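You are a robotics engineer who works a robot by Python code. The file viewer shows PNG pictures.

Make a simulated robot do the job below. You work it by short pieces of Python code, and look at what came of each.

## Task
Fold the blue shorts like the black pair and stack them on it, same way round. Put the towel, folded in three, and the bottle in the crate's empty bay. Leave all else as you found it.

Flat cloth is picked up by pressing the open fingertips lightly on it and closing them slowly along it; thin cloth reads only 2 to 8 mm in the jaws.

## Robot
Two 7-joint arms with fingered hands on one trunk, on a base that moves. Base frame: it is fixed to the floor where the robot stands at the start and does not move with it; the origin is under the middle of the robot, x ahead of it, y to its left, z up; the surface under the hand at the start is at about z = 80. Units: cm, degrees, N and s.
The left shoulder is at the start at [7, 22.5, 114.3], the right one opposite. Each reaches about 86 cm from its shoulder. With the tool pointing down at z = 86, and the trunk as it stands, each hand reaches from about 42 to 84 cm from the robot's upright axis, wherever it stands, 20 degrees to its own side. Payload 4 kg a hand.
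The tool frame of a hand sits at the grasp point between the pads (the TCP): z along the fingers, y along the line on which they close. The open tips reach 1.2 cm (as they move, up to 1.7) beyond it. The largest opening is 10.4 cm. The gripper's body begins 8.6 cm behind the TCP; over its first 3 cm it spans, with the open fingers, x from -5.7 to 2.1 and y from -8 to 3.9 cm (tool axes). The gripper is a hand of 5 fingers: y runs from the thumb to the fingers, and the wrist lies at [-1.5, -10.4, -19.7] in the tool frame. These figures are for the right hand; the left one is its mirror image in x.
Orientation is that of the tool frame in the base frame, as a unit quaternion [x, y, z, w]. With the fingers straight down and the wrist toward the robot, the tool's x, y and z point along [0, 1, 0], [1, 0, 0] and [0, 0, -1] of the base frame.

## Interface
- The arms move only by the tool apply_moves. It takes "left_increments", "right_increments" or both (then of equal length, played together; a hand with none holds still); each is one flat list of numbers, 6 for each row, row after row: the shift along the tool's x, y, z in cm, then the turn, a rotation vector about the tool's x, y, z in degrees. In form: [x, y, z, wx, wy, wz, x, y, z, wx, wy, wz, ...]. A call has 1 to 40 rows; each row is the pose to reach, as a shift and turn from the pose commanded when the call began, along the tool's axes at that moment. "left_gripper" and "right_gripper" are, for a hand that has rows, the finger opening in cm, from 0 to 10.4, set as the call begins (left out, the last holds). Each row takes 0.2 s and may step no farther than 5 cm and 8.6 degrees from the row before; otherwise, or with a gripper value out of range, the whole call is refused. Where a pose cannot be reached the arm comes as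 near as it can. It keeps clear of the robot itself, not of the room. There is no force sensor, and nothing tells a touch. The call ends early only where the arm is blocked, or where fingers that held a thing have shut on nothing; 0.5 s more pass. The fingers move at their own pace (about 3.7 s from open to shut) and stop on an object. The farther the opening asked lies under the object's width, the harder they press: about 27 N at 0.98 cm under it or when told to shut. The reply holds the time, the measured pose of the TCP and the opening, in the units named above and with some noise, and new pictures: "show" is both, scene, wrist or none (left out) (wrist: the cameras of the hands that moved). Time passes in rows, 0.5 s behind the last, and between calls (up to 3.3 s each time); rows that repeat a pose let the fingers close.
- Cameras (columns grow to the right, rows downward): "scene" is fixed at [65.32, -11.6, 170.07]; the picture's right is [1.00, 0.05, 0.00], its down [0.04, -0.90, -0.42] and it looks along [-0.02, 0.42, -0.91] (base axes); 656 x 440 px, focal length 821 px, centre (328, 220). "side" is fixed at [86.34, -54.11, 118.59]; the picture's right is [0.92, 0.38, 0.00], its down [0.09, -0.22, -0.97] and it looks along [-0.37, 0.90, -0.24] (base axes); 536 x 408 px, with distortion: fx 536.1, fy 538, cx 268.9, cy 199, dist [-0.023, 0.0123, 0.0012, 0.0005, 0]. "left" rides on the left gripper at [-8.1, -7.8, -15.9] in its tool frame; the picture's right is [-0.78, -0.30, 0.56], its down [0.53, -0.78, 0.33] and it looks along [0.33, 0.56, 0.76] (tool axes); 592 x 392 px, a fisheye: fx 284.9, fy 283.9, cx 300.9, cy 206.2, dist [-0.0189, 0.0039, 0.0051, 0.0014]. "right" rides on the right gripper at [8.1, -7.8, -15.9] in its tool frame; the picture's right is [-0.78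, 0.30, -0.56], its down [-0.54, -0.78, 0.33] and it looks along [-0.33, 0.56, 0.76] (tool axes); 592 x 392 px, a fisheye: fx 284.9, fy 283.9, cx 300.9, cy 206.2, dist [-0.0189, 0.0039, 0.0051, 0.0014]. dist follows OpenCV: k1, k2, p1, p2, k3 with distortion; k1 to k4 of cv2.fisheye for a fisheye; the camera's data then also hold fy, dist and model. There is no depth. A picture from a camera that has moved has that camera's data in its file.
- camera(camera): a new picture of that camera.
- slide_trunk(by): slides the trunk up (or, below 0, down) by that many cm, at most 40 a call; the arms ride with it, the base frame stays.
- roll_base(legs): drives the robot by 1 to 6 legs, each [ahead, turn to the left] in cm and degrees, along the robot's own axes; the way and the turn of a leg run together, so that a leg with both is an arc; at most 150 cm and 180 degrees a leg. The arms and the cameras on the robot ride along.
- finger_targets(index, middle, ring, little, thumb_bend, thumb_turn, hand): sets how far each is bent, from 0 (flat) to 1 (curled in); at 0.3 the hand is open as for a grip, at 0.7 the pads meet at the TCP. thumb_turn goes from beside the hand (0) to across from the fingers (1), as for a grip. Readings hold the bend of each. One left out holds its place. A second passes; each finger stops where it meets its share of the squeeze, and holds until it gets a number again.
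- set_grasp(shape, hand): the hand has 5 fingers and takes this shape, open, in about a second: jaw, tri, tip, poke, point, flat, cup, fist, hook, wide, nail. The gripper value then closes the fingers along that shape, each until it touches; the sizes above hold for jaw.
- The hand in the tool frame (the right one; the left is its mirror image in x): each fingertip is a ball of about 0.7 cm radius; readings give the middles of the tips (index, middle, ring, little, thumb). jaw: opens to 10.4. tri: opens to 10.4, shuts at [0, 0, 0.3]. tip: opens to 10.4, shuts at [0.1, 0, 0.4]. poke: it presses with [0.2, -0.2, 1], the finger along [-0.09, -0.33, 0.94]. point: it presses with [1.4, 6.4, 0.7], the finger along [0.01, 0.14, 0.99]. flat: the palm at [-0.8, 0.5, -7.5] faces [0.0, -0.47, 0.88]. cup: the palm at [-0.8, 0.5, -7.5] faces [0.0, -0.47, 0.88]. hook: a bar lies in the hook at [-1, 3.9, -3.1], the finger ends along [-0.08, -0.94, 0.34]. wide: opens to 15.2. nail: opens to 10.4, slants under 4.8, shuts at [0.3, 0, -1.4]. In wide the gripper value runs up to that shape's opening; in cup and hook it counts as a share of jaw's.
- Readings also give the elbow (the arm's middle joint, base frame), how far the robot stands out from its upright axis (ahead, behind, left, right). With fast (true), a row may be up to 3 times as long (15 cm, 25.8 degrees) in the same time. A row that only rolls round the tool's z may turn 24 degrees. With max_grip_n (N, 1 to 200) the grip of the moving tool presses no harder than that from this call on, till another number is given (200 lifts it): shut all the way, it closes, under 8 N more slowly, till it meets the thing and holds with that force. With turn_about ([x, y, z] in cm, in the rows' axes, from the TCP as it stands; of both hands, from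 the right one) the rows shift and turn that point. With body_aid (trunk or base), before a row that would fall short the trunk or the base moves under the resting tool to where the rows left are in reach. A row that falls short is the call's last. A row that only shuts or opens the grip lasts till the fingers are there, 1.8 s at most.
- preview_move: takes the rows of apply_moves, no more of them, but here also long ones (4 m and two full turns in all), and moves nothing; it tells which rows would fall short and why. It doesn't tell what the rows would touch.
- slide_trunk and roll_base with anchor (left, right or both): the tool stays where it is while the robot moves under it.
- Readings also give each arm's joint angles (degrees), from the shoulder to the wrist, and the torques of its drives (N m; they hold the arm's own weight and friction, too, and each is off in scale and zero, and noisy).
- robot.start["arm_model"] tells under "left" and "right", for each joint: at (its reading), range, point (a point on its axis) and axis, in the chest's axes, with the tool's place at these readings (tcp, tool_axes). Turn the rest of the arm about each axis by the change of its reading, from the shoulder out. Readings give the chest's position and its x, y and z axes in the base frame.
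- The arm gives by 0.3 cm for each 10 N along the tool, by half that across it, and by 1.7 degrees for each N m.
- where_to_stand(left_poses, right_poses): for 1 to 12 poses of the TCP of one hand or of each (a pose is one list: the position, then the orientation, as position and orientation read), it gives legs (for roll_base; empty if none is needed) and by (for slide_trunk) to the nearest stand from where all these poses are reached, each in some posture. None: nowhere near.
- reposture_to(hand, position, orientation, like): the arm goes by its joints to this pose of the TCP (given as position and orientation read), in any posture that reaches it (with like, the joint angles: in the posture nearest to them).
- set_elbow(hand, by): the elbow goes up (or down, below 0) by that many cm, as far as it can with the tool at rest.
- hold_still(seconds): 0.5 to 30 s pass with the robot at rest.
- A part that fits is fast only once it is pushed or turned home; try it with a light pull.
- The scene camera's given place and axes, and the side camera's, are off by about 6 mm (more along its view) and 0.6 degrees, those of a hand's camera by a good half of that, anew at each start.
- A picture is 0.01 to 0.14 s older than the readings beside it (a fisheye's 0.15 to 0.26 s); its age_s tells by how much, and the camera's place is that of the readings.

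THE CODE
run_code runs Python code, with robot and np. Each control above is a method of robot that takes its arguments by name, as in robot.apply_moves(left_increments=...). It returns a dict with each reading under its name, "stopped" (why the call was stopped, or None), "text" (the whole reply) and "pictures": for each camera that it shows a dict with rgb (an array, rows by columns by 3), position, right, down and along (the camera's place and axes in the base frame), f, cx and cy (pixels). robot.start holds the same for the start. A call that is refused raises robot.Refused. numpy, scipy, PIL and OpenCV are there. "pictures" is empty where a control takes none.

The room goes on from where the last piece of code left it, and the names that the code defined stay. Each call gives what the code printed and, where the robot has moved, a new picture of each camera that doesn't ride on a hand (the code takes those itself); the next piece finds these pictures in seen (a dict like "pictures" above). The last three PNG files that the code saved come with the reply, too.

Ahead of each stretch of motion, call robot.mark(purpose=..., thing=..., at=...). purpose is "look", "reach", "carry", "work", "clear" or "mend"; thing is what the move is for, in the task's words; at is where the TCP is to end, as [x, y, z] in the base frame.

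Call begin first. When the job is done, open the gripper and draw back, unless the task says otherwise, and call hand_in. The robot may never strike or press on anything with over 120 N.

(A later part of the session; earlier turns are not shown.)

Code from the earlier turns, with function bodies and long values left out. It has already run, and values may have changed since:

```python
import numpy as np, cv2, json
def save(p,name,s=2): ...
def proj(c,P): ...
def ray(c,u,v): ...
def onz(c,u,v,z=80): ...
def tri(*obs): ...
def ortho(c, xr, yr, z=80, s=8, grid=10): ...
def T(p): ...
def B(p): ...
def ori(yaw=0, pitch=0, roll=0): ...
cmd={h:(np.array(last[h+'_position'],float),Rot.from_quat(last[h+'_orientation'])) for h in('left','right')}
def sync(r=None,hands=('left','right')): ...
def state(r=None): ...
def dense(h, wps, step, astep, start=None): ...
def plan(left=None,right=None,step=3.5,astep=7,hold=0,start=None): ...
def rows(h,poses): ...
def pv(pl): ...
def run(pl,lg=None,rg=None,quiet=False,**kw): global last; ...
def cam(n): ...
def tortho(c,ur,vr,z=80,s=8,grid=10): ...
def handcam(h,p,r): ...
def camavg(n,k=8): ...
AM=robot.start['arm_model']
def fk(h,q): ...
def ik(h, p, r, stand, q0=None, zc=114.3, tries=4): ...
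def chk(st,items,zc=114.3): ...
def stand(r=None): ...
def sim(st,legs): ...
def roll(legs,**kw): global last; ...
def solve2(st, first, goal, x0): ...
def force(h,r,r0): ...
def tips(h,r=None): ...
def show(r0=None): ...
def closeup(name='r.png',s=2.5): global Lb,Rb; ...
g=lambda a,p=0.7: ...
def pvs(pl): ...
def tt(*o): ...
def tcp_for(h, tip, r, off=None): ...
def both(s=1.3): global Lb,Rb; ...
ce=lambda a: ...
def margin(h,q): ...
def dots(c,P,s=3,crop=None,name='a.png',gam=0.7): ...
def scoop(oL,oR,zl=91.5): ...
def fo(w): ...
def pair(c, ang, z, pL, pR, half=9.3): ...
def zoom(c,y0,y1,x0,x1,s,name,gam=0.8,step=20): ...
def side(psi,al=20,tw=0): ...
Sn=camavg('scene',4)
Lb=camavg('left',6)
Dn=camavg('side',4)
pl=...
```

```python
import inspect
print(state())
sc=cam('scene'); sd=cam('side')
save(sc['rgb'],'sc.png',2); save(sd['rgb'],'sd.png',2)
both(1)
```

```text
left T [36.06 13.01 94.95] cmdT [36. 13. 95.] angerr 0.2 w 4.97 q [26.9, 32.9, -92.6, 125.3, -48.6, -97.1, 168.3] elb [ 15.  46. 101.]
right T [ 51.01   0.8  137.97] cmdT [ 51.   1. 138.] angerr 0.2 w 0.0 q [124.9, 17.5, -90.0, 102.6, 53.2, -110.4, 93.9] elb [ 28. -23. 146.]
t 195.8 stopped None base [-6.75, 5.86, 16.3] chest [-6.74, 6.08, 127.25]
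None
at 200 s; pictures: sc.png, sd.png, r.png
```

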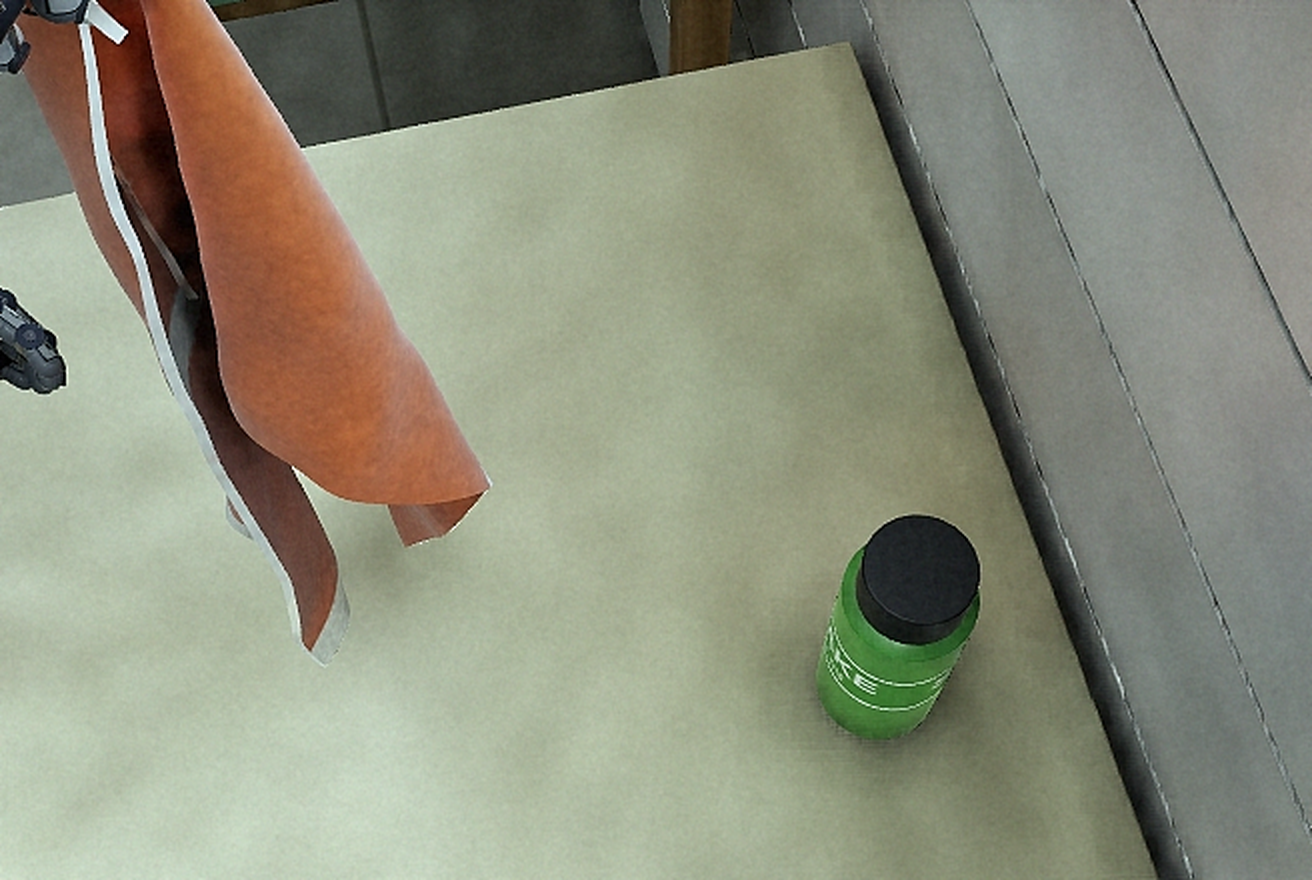

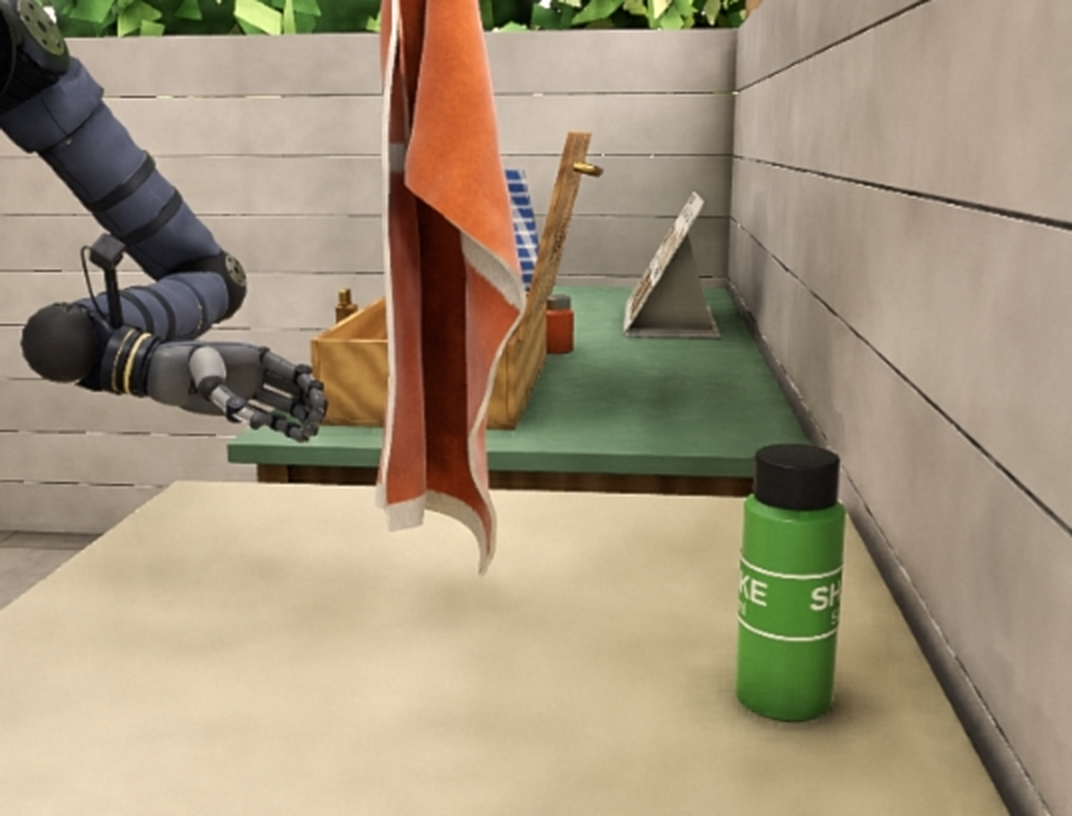

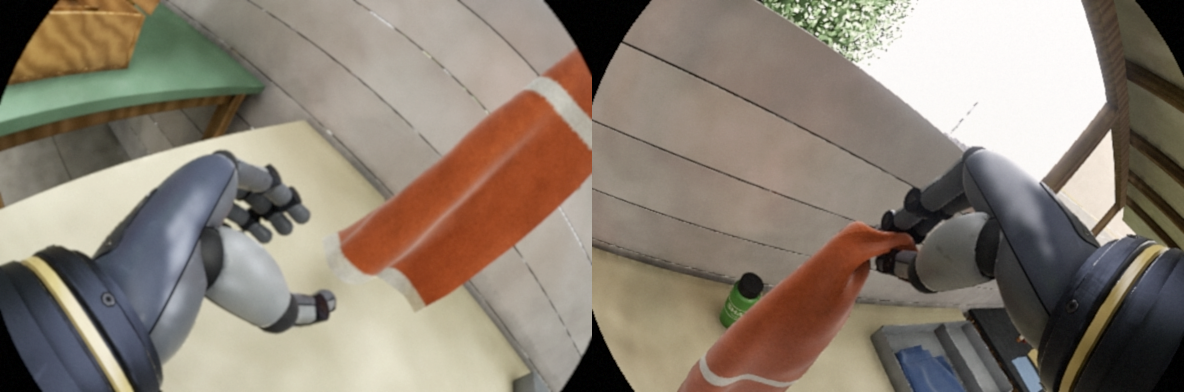

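```python
robot.mark(purpose='reach',thing='towel, second corner of the long edge',at=B((44,10,98)).tolist())
pl=plan(left=[((37,20,96),ori(-20,10,-35)),((44,10,98),ori(-75,0,-50))],right=[((42,1,138),ori(45,38)),((34,0,138),ori(112,40))],step=2.5,astep=6)
print(pvs(pl))
run(pl)
sc=cam('scene'); sd=cam('side')
both(1.3)
```

```text
every row is in reach
left T [44.02 10.   98.02] cmdT [44. 10. 98.] angerr 0.1 w 5.0 q [88.7, 17.8, -126.6, 59.3, -4.5, 69.5, 127.2] elb [ 34.  39. 125.]
right T [ 33.95  -0.18 138.02] cmdT [ 34.   0. 138.] angerr 0.4 w 0.0 q [82.1, 41.0, -42.0, 96.9, 147.9, -78.2, -40.4] elb [ 28. -35. 125.]
t 205.2 stopped None base [-6.75, 5.86, 16.3] chest [-6.83, 6.13, 127.33]
at 205 s; pictures: scene, side, r.png
```

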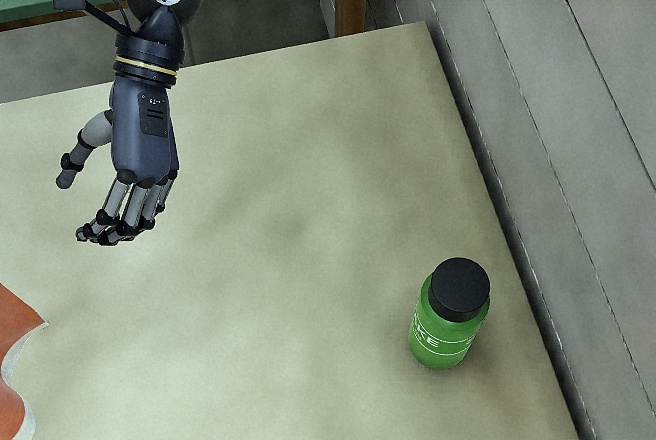

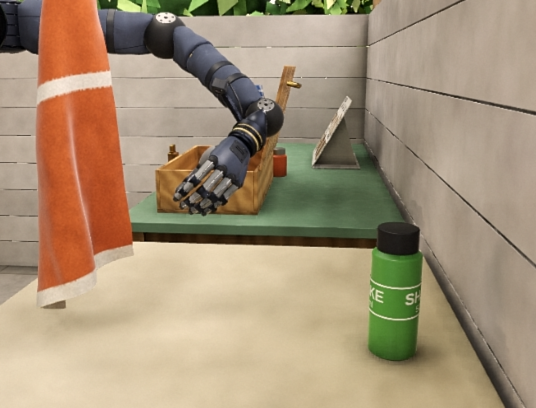

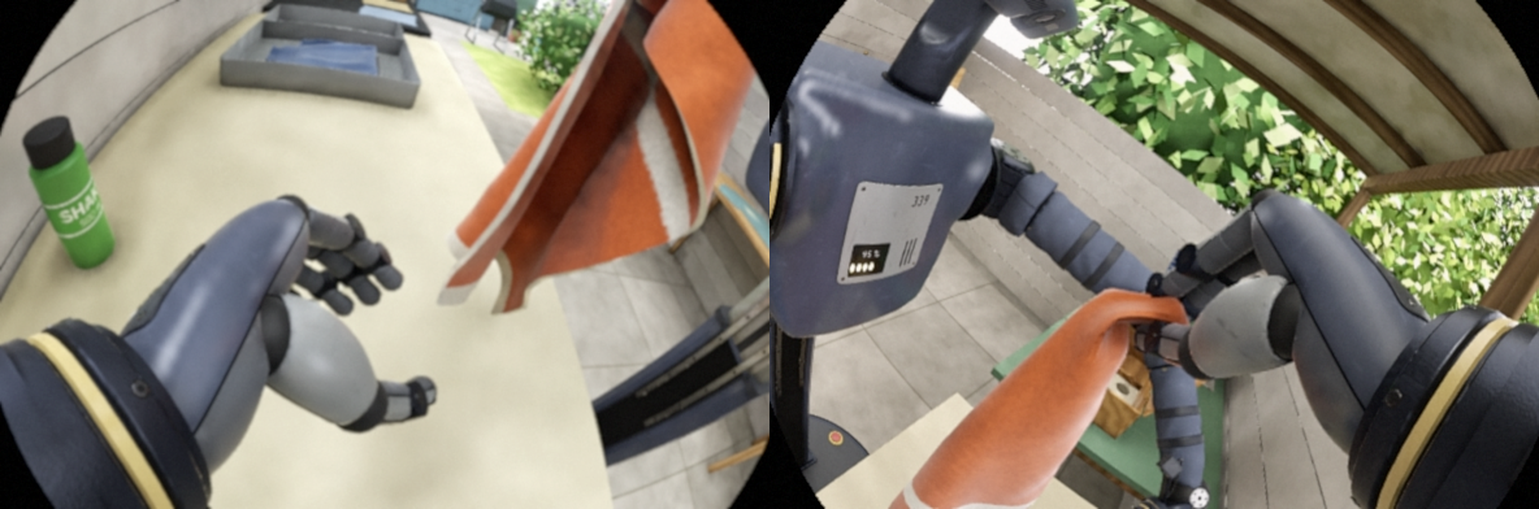

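```python
sc=camavg('scene',3); sd=camavg('side',3); Lb=camavg('left',3)
zoom(sc,260,440,0,160,5,'sc.png'); zoom(sd,150,330,0,180,5,'sd.png'); zoom(Lb,100,290,280,480,5,'r.png')
```

```text
at 209 s; pictures: sc.png, sd.png, r.png
```

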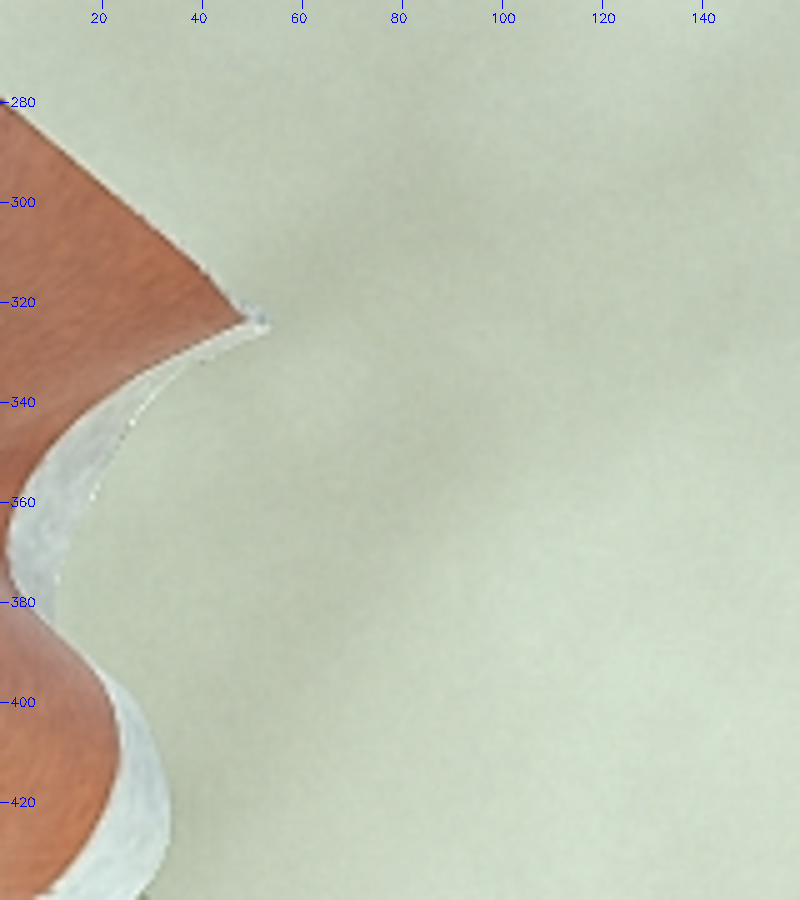

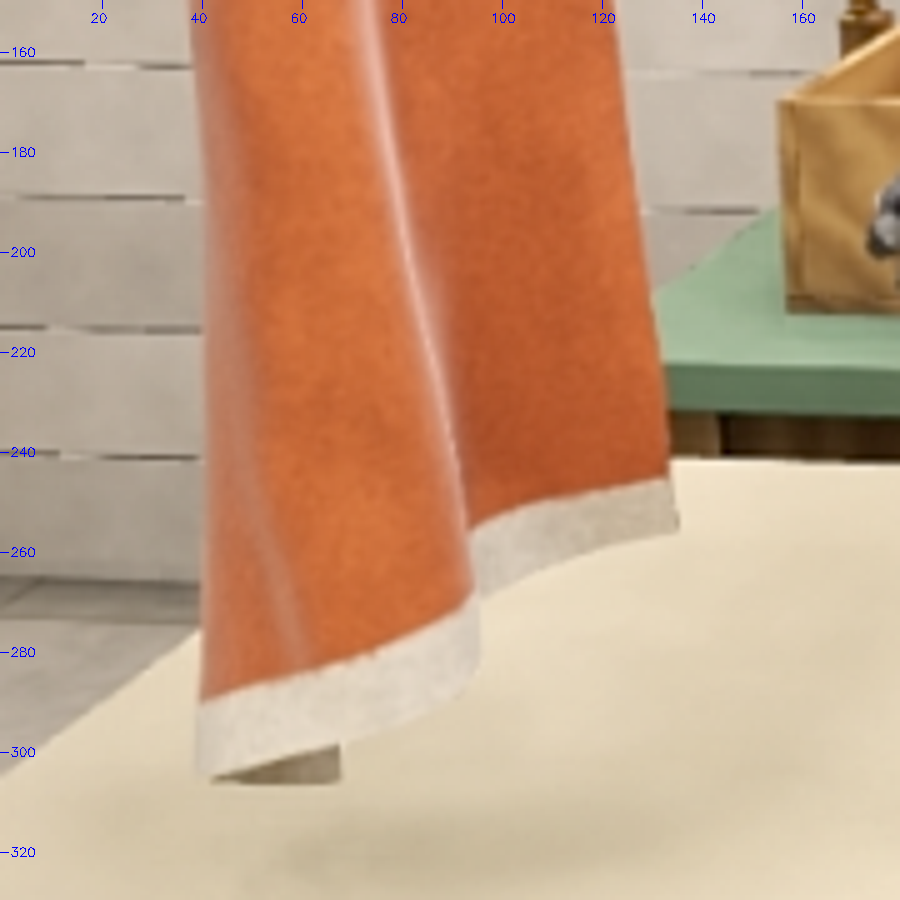

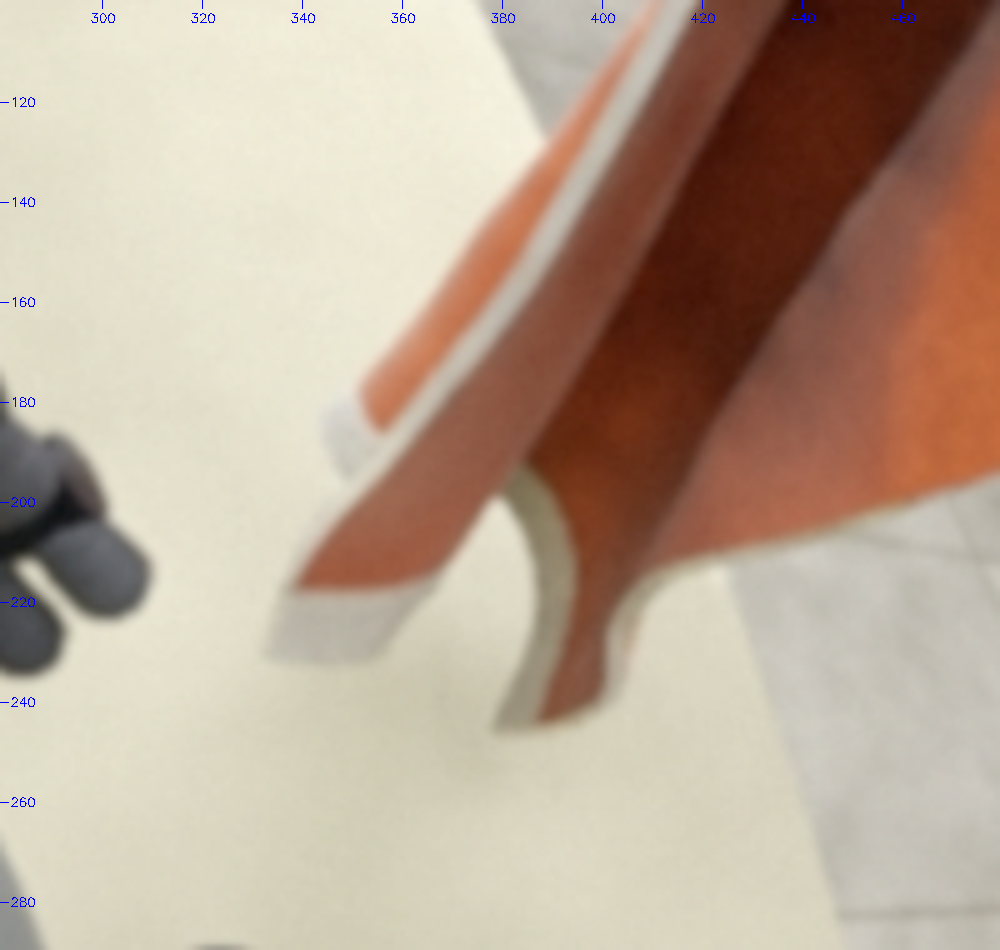

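```python
print('F',tt((sc,53,324.5),(sd,135,255),(Lb,332,231)))
print('F sc+sd',tt((sc,53,324.5),(sd,135,255)))
print('F sc+L',tt((sc,53,324.5),(Lb,332,231)))
print('F sd+L',tt((sd,135,255),(Lb,332,231)))
print('Fband',tt((sc,48,322),(sd,133,245),(Lb,337,217)))
for (u,v) in [(40,331),(30,340),(20,356),(12,376),(22,394),(34,420)]:
    print((u,v),[T(onz(sc,u,v,z)).round(1).tolist() for z in (89.5,88.5,87)])
print('E',tt((sd,68,306),(Lb,378,246)))
for k in range(3):
    c=cam('scene');a=c['rgb'].astype(int)
    m=(a[290:340,0:90,0]-a[290:340,0:90,1]>25)
    ys,xs=np.nonzero(m);print(xs.max(),290+ys[xs==xs.max()].mean(),c.get('age_s'))
print(tips('left'))
```

```text
F (array([38.2,  1.7, 89.8]), [0.27, 0.34, 0.2])
F sc+sd (array([38. ,  1.9, 89.6]), [0.26, 0.26])
F sc+L (array([38.4,  1.8, 90.1]), [0.05, 0.05])
F sd+L (array([38.1,  1.4, 89.8]), [0.21, 0.21])
Fband (array([38.2,  1.2, 91.8]), [0.37, 0.41, 0.24])
(40, 331) [[36.8, 1.7, 89.5], [36.6, 2.1, 88.5], [36.1, 2.7, 87.0]]
(30, 340) [[35.8, 1.0, 89.5], [35.5, 1.4, 88.5], [35.0, 1.9, 87.0]]
(20, 356) [[34.6, -0.5, 89.5], [34.3, -0.1, 88.5], [33.9, 0.5, 87.0]]
(12, 376) [[33.7, -2.3, 89.5], [33.4, -2.0, 88.5], [32.9, -1.5, 87.0]]
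(22, 394) [[34.5, -4.4, 89.5], [34.2, -4.1, 88.5], [33.7, -3.6, 87.0]]
(34, 420) [[35.4, -7.2, 89.5], [35.1, -6.9, 88.5], [34.7, -6.5, 87.0]]
E (array([27.7, -2. , 82.1]), [0.08, 0.08])
47 321.0 0.03
47 321.0 0.03
46 321.0 0.03
[[44.21  6.72 98.2 ]
 [45.23  7.01 96.88]
 [46.54  7.32 95.86]
 [48.47  7.67 95.62]
 [42.94 13.11 97.77]]
at 210 s; pictures: none, as the robot has not moved
```

```python
for rl in (-55,-65,-72):
    R=ori(-70,0,rl); zt=T(R.apply([0,0,1]))
    P=np.array([36.1,0.85,92.3])
    pl=plan(left=[(P-zt*6.5,R),(P,R)],step=2,astep=5)
    print(rl,zt.round(2),(P-zt*6.5).round(1),pvs(pl), ik('left',P,R,stand(),zc=127.3,tries=1))
closeup('r.png')
```

```text
-55 [-0.77 -0.28 -0.57] [41.1  2.7 96. ] every row is in reach (np.float64(0.0), [82.0, 14.0, -126.0, 72.0, -1.0, 49.0, 129.0], [34.0, 36.0, 121.0])
-65 [-0.85 -0.31 -0.42] [41.6  2.9 95. ] every row is in reach (np.float64(0.0), [76.0, 12.0, -124.0, 63.0, 3.0, 60.0, 130.0], [34.0, 35.0, 119.0])
-72 [-0.89 -0.33 -0.31] [41.9  3.  94.3] every row is in reach (np.float64(0.0), [73.0, 11.0, -123.0, 56.0, 5.0, 68.0, 132.0], [33.0, 34.0, 116.0])
at 210 s; pictures: scene, side, r.png
```

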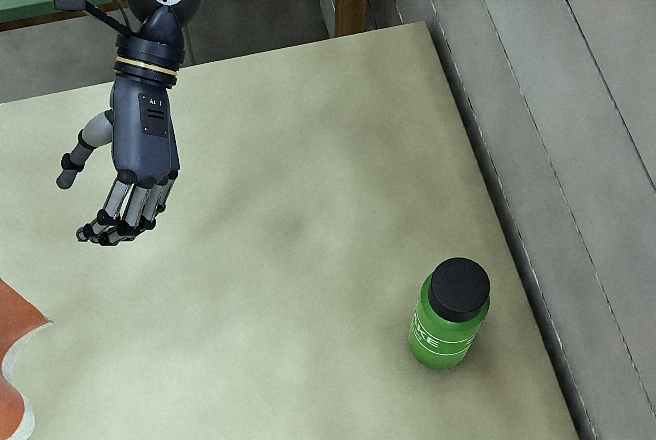

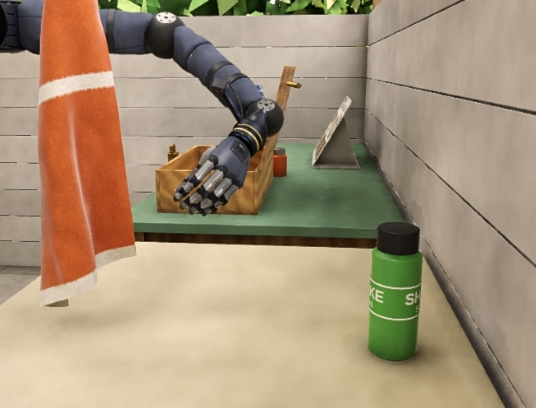

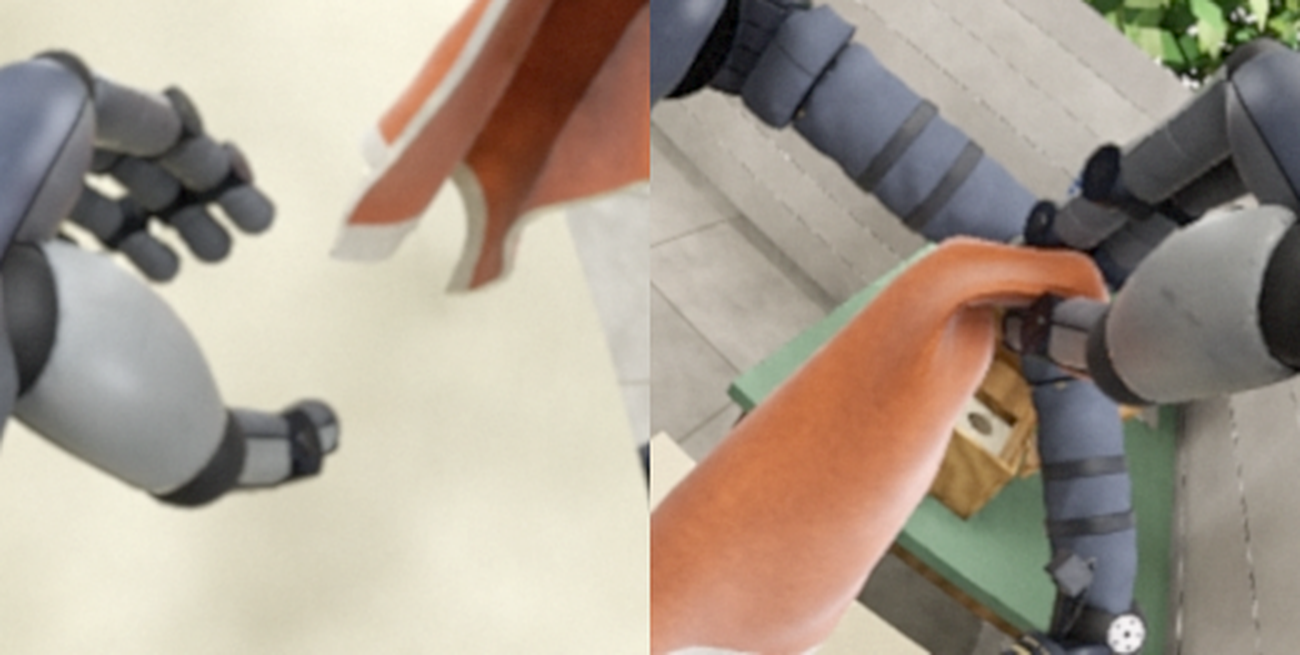

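```python
R=ori(-70,0,-68); zt=T(R.apply([0,0,1]))
P=np.array([36.1,0.9,92.4])
robot.mark(purpose='reach',thing='towel, second corner of the long edge',at=B(P).tolist())
pl=plan(left=[(P-zt*6.5,R),(P,R)],step=2,astep=5)
run(pl,lg=5)
sc=camavg('scene',2); sd=camavg('side',2); Lb=camavg('left',2)
zoom(sc,220,440,0,220,4,'sc.png'); zoom(sd,130,330,30,250,4,'sd.png'); zoom(Lb,100,330,200,460,4,'r.png')
print(tips('left'))
```

```text
left T [36.07  0.92 92.38] cmdT [36.1  0.9 92.4] angerr 0.2 w 5.0 q [73.1, 12.4, -119.7, 60.0, -0.8, 63.2, 133.5] elb [ 33.  36. 117.]
right T [ 34.04  -0.17 138.  ] cmdT [ 34.   0. 138.] angerr 0.2 w 0.0 q [82.2, 41.0, -42.1, 96.7, 147.9, -78.2, -40.4] elb [ 28. -35. 125.]
t 212.1 stopped None base [-6.75, 5.86, 16.3] chest [-6.8, 6.13, 127.27]
[[36.62 -2.3  92.75]
 [37.17 -2.08 91.16]
 [38.09 -1.78 89.77]
 [39.82 -1.32 88.94]
 [34.66  3.9  92.23]]
at 212 s; pictures: scene, side, sc.png, sd.png, r.png
```

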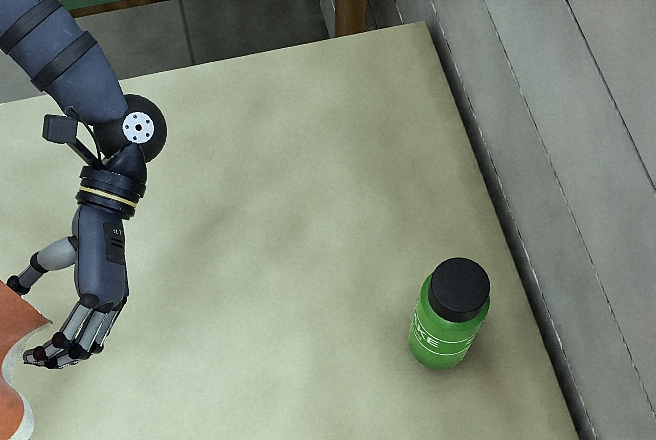

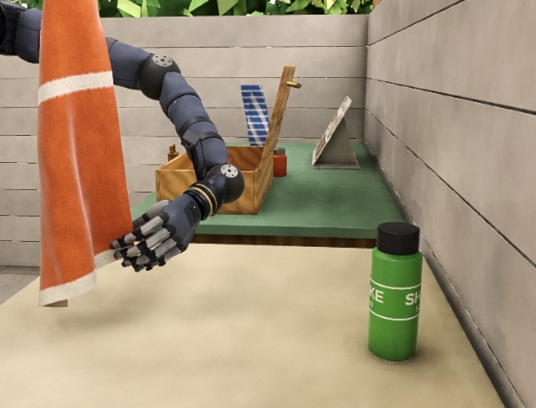

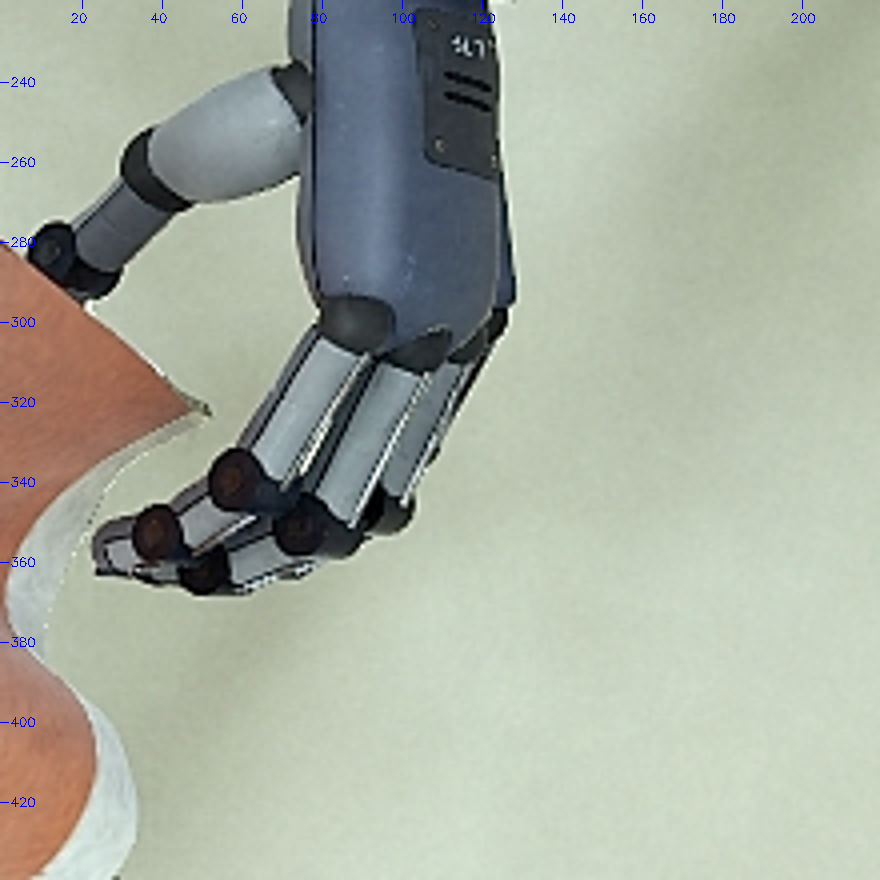

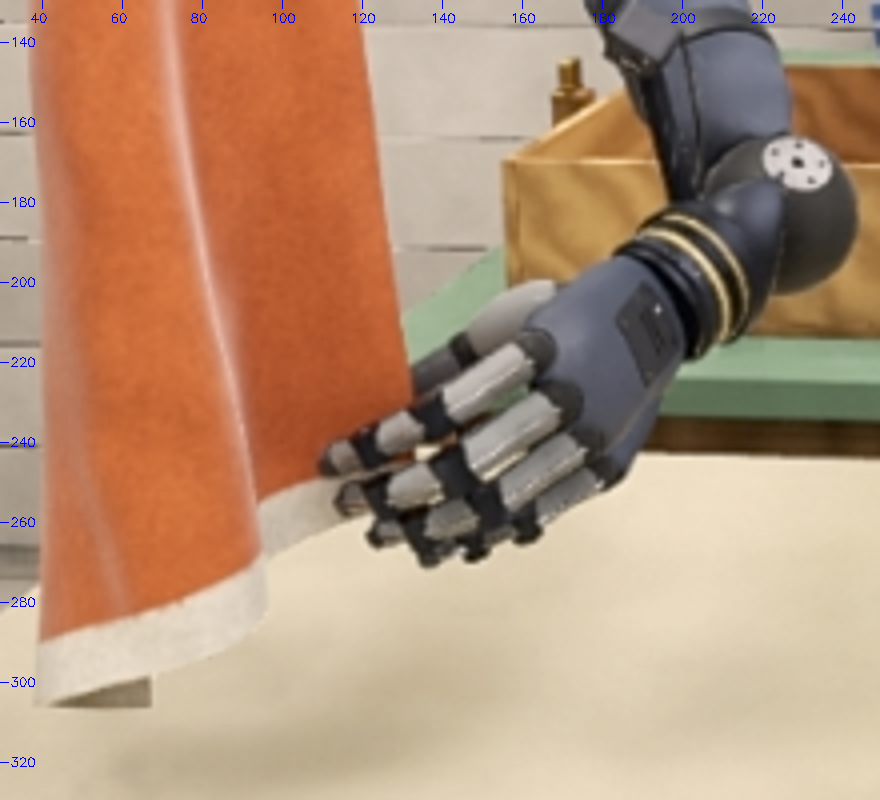

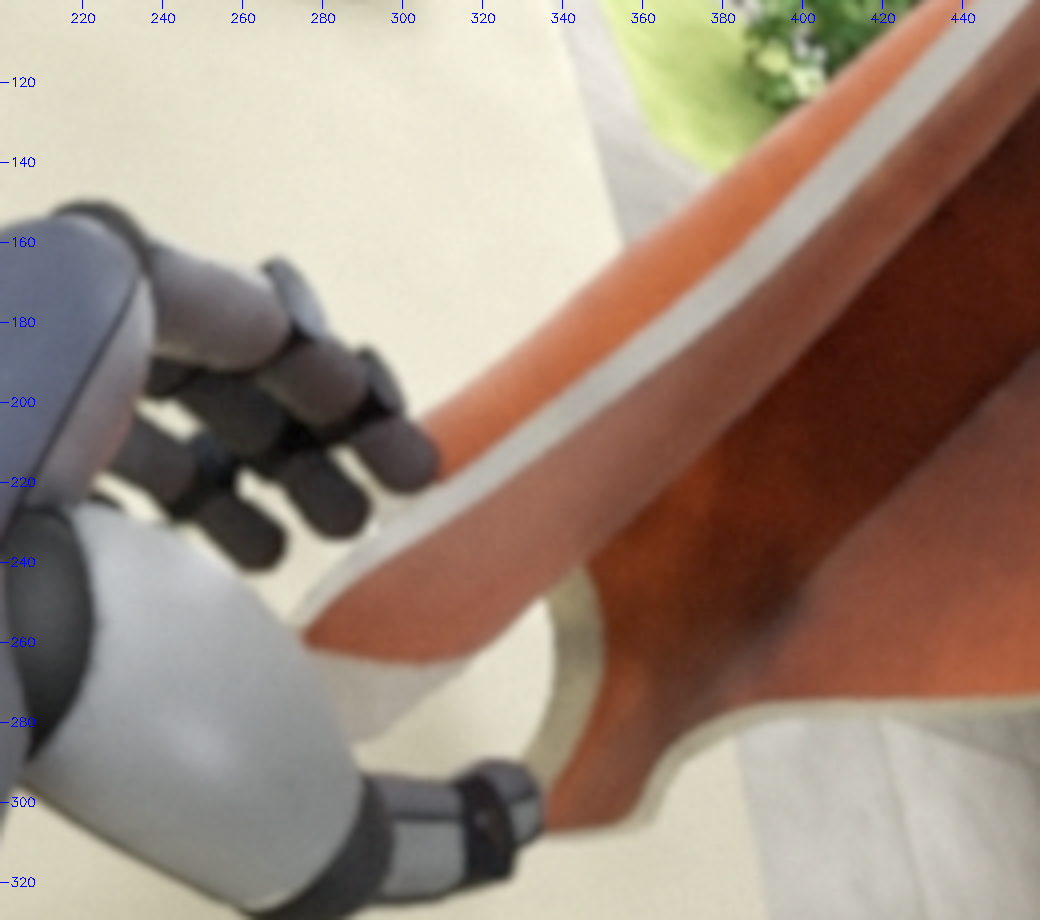

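```python
pl={'left':[cmd['left']]}
run(pl,lg=0,max_grip_n=20)
show()
sd=camavg('side',2); Lb=camavg('left',2)
zoom(sd,130,330,30,250,4,'sd.png'); zoom(Lb,100,330,200,460,4,'r.png')
```

```text
left T [36.11  0.9  92.42] cmdT [36.1  0.9 92.4] angerr 0.2 w 0.0 q [73.2, 12.4, -119.7, 60.0, -0.8, 63.2, 133.5] elb [ 33.  36. 117.]
right T [ 34.05  -0.19 137.98] cmdT [ 34.   0. 138.] angerr 0.3 w 0.0 q [82.2, 41.0, -42.1, 96.7, 147.9, -78.2, -40.4] elb [ 28. -35. 125.]
t 215.1 stopped None base [-6.75, 5.86, 16.3] chest [-6.79, 6.11, 127.27]
left tips [[35.73, -0.02, 92.65], [36.24, 0.7, 91.03], [37.07, 1.2, 89.84], [38.75, 1.66, 88.91], [35.4, 1.48, 92.21]] bend [0.67, 0.71, 0.72, 0.72, 0.7, 1.0] F 
right tips [[32.7, 0.33, 138.06], [34.71, 0.55, 137.68], [36.63, 0.82, 137.92], [38.24, 0.83, 139.08], [33.98, -0.71, 137.1]] bend [0.65, 0.71, 0.72, 0.72, 0.7, 1.0] F
at 215 s; pictures: scene, side, sd.png, r.png
```

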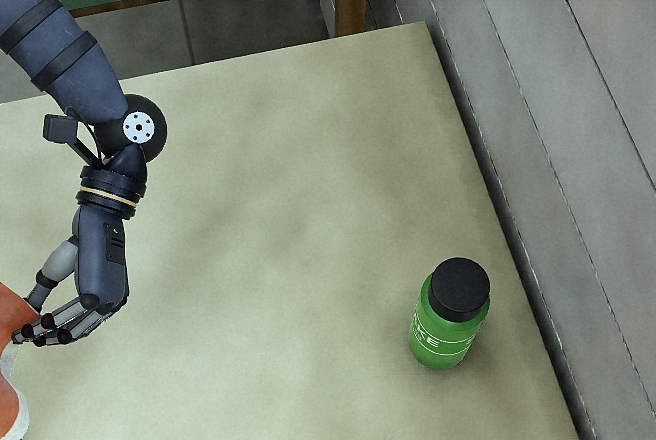

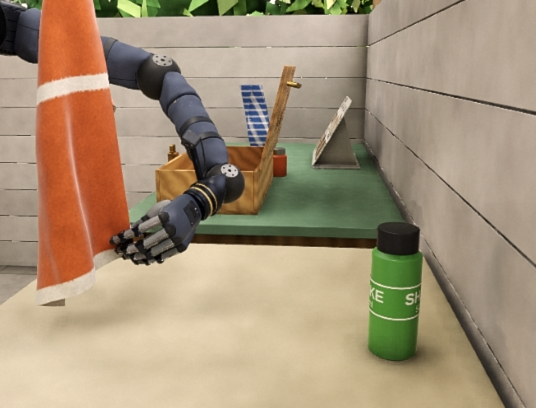

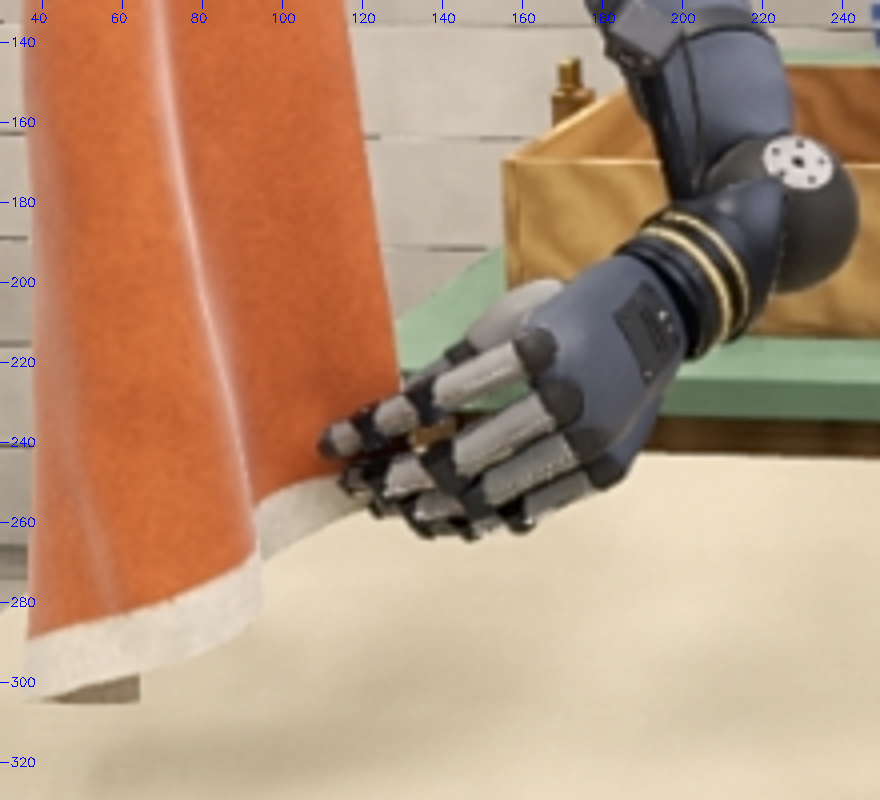

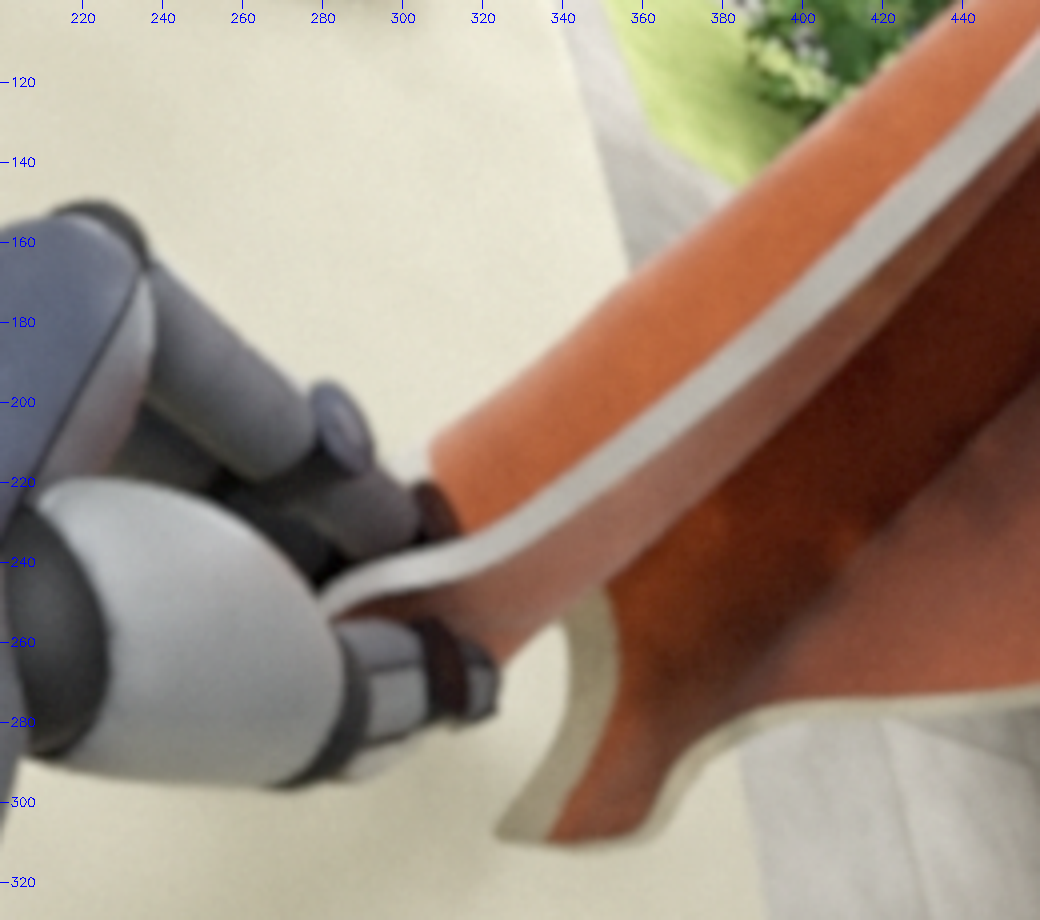

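```python
st=stand();print(st)
for yr in (0,45,90,112,135,160,180):
    print(yr,[ik('right',p,ori(yr,pt,rl),st,zc=zc) for p,pt,rl,zc in (((60,-15,115),15,0,127.3),((37,-15,83),-10,0,127.3))])
print(ik('left',(60,29,115),ori(-10,15,15),st,zc=127.3), ik('left',(37,29,83),ori(-30,25,10),st,zc=127.3))
pl=plan(left=[((45,15,110),ori(-45,0,-25)),((58,29,115),ori(-10,15,15))],right=[((44,-7,132),ori(112,30)),((58,-14.5,115),ori(112,15))],step=3,astep=6)
print(len(pl['left']),pvs(pl))
print([round(np.linalg.norm(a[0]-b[0]),1) for a,b in zip(pl['left'],pl['right'])])
```

```text
[-4.78136919  7.55252333 -0.4       ]
0 [(np.float64(0.0), [73.0, 47.0, -59.0, 103.0, 42.0, -75.0, 49.0], [25.0, -38.0, 121.0]), (np.float64(0.0), [28.0, 55.0, -63.0, 118.0, 25.0, -68.0, 63.0], [12.0, -41.0, 110.0])]
45 [(np.float64(0.0), [70.0, 49.0, -52.0, 85.0, 89.0, -61.0, -18.0], [24.0, -39.0, 121.0]), (np.float64(0.0), [31.0, 59.0, -62.0, 112.0, 53.0, -51.0, 5.0], [12.0, -42.0, 112.0])]
90 [(np.float64(0.0), [83.0, 31.0, -58.0, 40.0, 116.0, -95.0, -77.0], [31.0, -31.0, 125.0]), (np.float64(0.0), [47.0, 57.0, -75.0, 101.0, 85.0, -55.0, -55.0], [17.0, -42.0, 114.0])]
112 [(np.float64(2.02), [95.0, 15.0, -115.0, 7.0, 162.0, -113.0, -109.0], [34.0, -22.0, 129.0]), (np.float64(0.0), [51.0, 53.0, -79.0, 97.0, 92.0, -65.0, -77.0], [19.0, -40.0, 114.0])]
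135 [(np.float64(6.12), [103.0, 15.0, -144.0, 23.0, -0.0, 113.0, 52.0], [34.0, -22.0, 133.0]), (np.float64(0.0), [55.0, 49.0, -82.0, 93.0, 94.0, -75.0, -97.0], [21.0, -39.0, 114.0])]
160 [(np.float64(9.71), [108.0, 13.0, -145.0, 34.0, -13.0, 113.0, 32.0], [33.0, -21.0, 136.0]), (np.float64(0.0), [59.0, 44.0, -87.0, 91.0, 92.0, -83.0, -117.0], [23.0, -37.0, 114.0])]
180 [(np.float64(11.03), [110.0, 10.0, -145.0, 40.0, 153.0, -113.0, -165.0], [33.0, -20.0, 137.0]), (np.float64(0.0), [62.0, 42.0, -92.0, 91.0, 89.0, -88.0, -131.0], [25.0, -36.0, 115.0])]
(np.float64(0.0), [66.0, 42.0, -51.0, 104.0, 35.0, -81.0, 30.0], [27.0, 51.0, 118.0]) (np.float64(0.0), [54.0, 65.0, -117.0, 117.0, -51.0, -44.0, 108.0], [15.0, 59.0, 118.0])
19 left hand would fall short: row 12, 13, 14, 15, 16, 17, 18, 19 (row 12: joint 3, 7 at its end (1 is at the shoulder); short by 1.4 cm and 5.0 degrees; another posture of the arm reaches the last pose; with body_aid the robot looks for a place from which the rows are in reach) | right hand would fall short: row 19 (row 19: joint 
[np.float64(43.1), np.float64(40.8), np.float64(38.6), np.float64(36.6), np.float64(34.9), np.float64(33.4), np.float64(32.3), np.float64(31.5), np.float64(31.1), np.float64(31.2), np.float64(31.7), np.float64(32.4), np.float64(33.3), np.float64(34.6), np.float64(36.0), np.float64(37.6), np.float64(39.4), np.float64(41.4), np.float64(43.5)]
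at 217 s; pictures: scene, side
```

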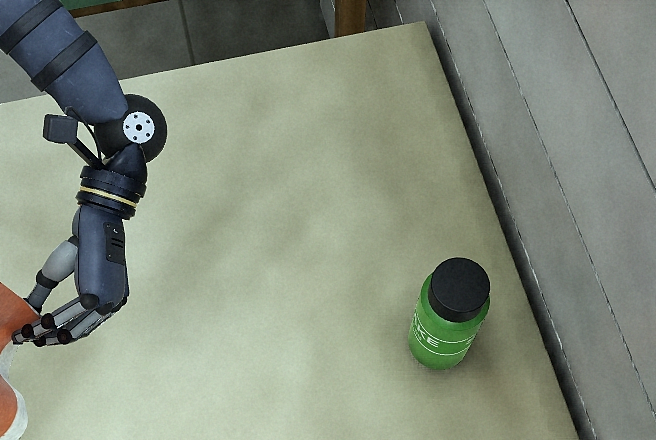

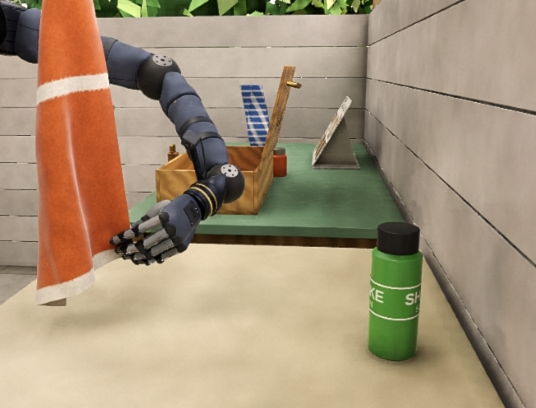

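```python
print(AM['left']['range'],AM['right']['range'])
cands={
'a':[((38,14,100),ori(-35,5,-45)),((44,24,108),ori(-10,15,-15)),((54,29,114),ori(-10,20,10))],
'b':[((38,14,100),ori(-45,0,-35)),((44,24,108),ori(-25,10,0)),((54,29,114),ori(-10,20,10))],
'c':[((38,14,102),ori(-40,20,-45)),((44,24,110),ori(-20,30,-15)),((54,29,114),ori(-10,25,10))],
'd':[((36,16,98),ori(-20,10,-35)),((44,24,108),ori(-5,15,-10)),((54,29,114),ori(-10,20,10))],
'e':[((40,14,102),ori(-70,10,-35)),((48,24,110),ori(-60,15,-5)),((54,29,114),ori(-50,20,10))],
'f':[((40,14,104),ori(-60,30,-40)),((48,24,112),ori(-40,35,-10)),((54,29,114),ori(-20,30,10))],
}
for k,w in cands.items():
    pl=plan(left=w,step=3,astep=6)
    print(k,len(pl['left']),pvs(pl))
```

```text
[[-66.0, 170.0], [-23.0, 147.0], [-147.0, 147.0], [2.0, 144.0], [-164.0, 164.0], [-115.0, 115.0], [-172.0, 172.0]] [[-66.0, 170.0], [-23.0, 147.0], [-147.0, 147.0], [2.0, 144.0], [-164.0, 164.0], [-115.0, 115.0], [-172.0, 172.0]]
a 21 every row is in reach
b 20 left hand would fall short: row 18, 19, 20 (row 18: joint 5, 7 at its end (1 is at the shoulder); short by 0.7 cm and 2.0 degrees; another posture of the arm reaches the last pose; with body_aid the robot looks for a place from which the rows are in reach)
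c 21 every row is in reach
d 23 every row is in reach
e 16 every row is in reach
f 20 every row is in reach
at 217 s; pictures: scene, side
```

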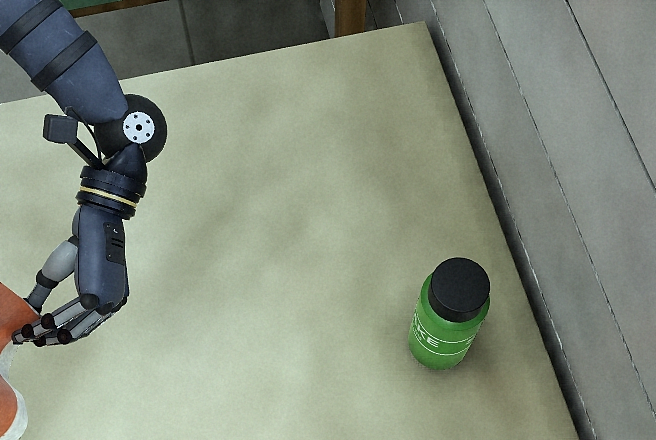

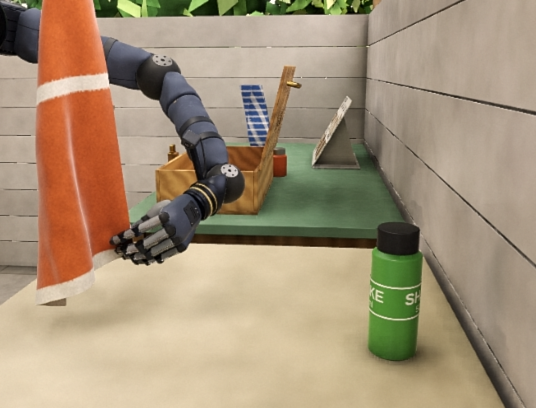

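```python
fol=[((60,29,108),ori(-10,20,10)),((37,29,83),ori(-40,25,10)),((37,14,94),ori(-90,0,0)),((37,0,84),ori(-90,-15,0))]
for k,w in cands.items():
    pl=plan(left=w+fol,step=4.5,astep=8)
    print(k,len(pl['left']),pvs(pl))
    pl=plan(left=w+[((60,29,108),ori(20,0,0))],step=4.5,astep=8)
    print('   ',pvs(pl))
for yr in (90,100):
    pl=plan(right=[((38,-5,135),ori(110,35)),((44,-11,125),ori(105,25)),((54,-14.5,114),ori(yr,15)),((60,-15,108),ori(90,10)),((50,-15,93),ori(120,0)),((37,-15,83),ori(170,-20))],step=4,astep=8)
    print(yr,pvs(pl))
```

```text
a 37 left hand would fall short: row 32 (row 32: joint 3 at its end (1 is at the shoulder); short by 1.4 cm and 4.0 degrees; another posture of the arm reaches the last pose; with body_aid the robot looks for a place from which the rows are in reach)
    every row is in reach
b 36 left hand would fall short: row 14, 15, 16, 17, 18 (row 14: joint 5, 7 at its end (1 is at the shoulder); short by 1.0 cm and 2.0 degrees; another posture of the arm reaches the last pose; with body_aid the robot looks for a place from which the rows are in reach)
    left hand would fall short: row 14, 15, 16, 17, 18, 19, 20 (row 14: joint 5, 7 at its end (1 is at the shoulder); short by 1.0 cm and 2.0 degrees; another posture of the arm reaches the last pose; with body_aid the robot looks for a place from which the rows are in reach)
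c 37 left hand would fall short: row 32 (row 32: joint 3 at its end (1 is at the shoulder); short by 1.4 cm and 4.0 degrees; another posture of the arm reaches the last pose; with body_aid the robot looks for a place from which the rows are in reach)
    every row is in reach
d 37 left hand would fall short: row 32 (row 32: joint 3 at its end (1 is at the shoulder); short by 1.4 cm and 4.0 degrees; another posture of the arm reaches the last pose; with body_aid the robot looks for a place from which the rows are in reach)
    every row is in reach
e 37 left hand would fall short: row 18, 19 (row 18: joint 5, 7 at its end (1 is at the shoulder); short by 0.9 cm and 5.0 degrees; another posture of the arm reaches the last pose; with body_aid the robot looks for a place from which the rows are in reach)
    left hand would fall short: row 19, 20, 21, 22, 23 (row 19: joint 5, 7 at its end (1 is at the shoulder); short by 0.6 cm and 6.0 degrees; another posture of the arm reaches the last pose; with body_aid the robot looks for a place from which the rows are in reach)
f 36 left hand would fall short: row 31 (row 31: joint 3 at its end (1 is at the shoulder); short by 1.4 cm and 4.0 degrees; another posture of the arm reaches the last pose; with body_aid the robot looks for a place from which the rows are in reach)
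    every row is in reach
90 every row is in reach
100 every row is in reach
at 217 s; pictures: scene, side
```

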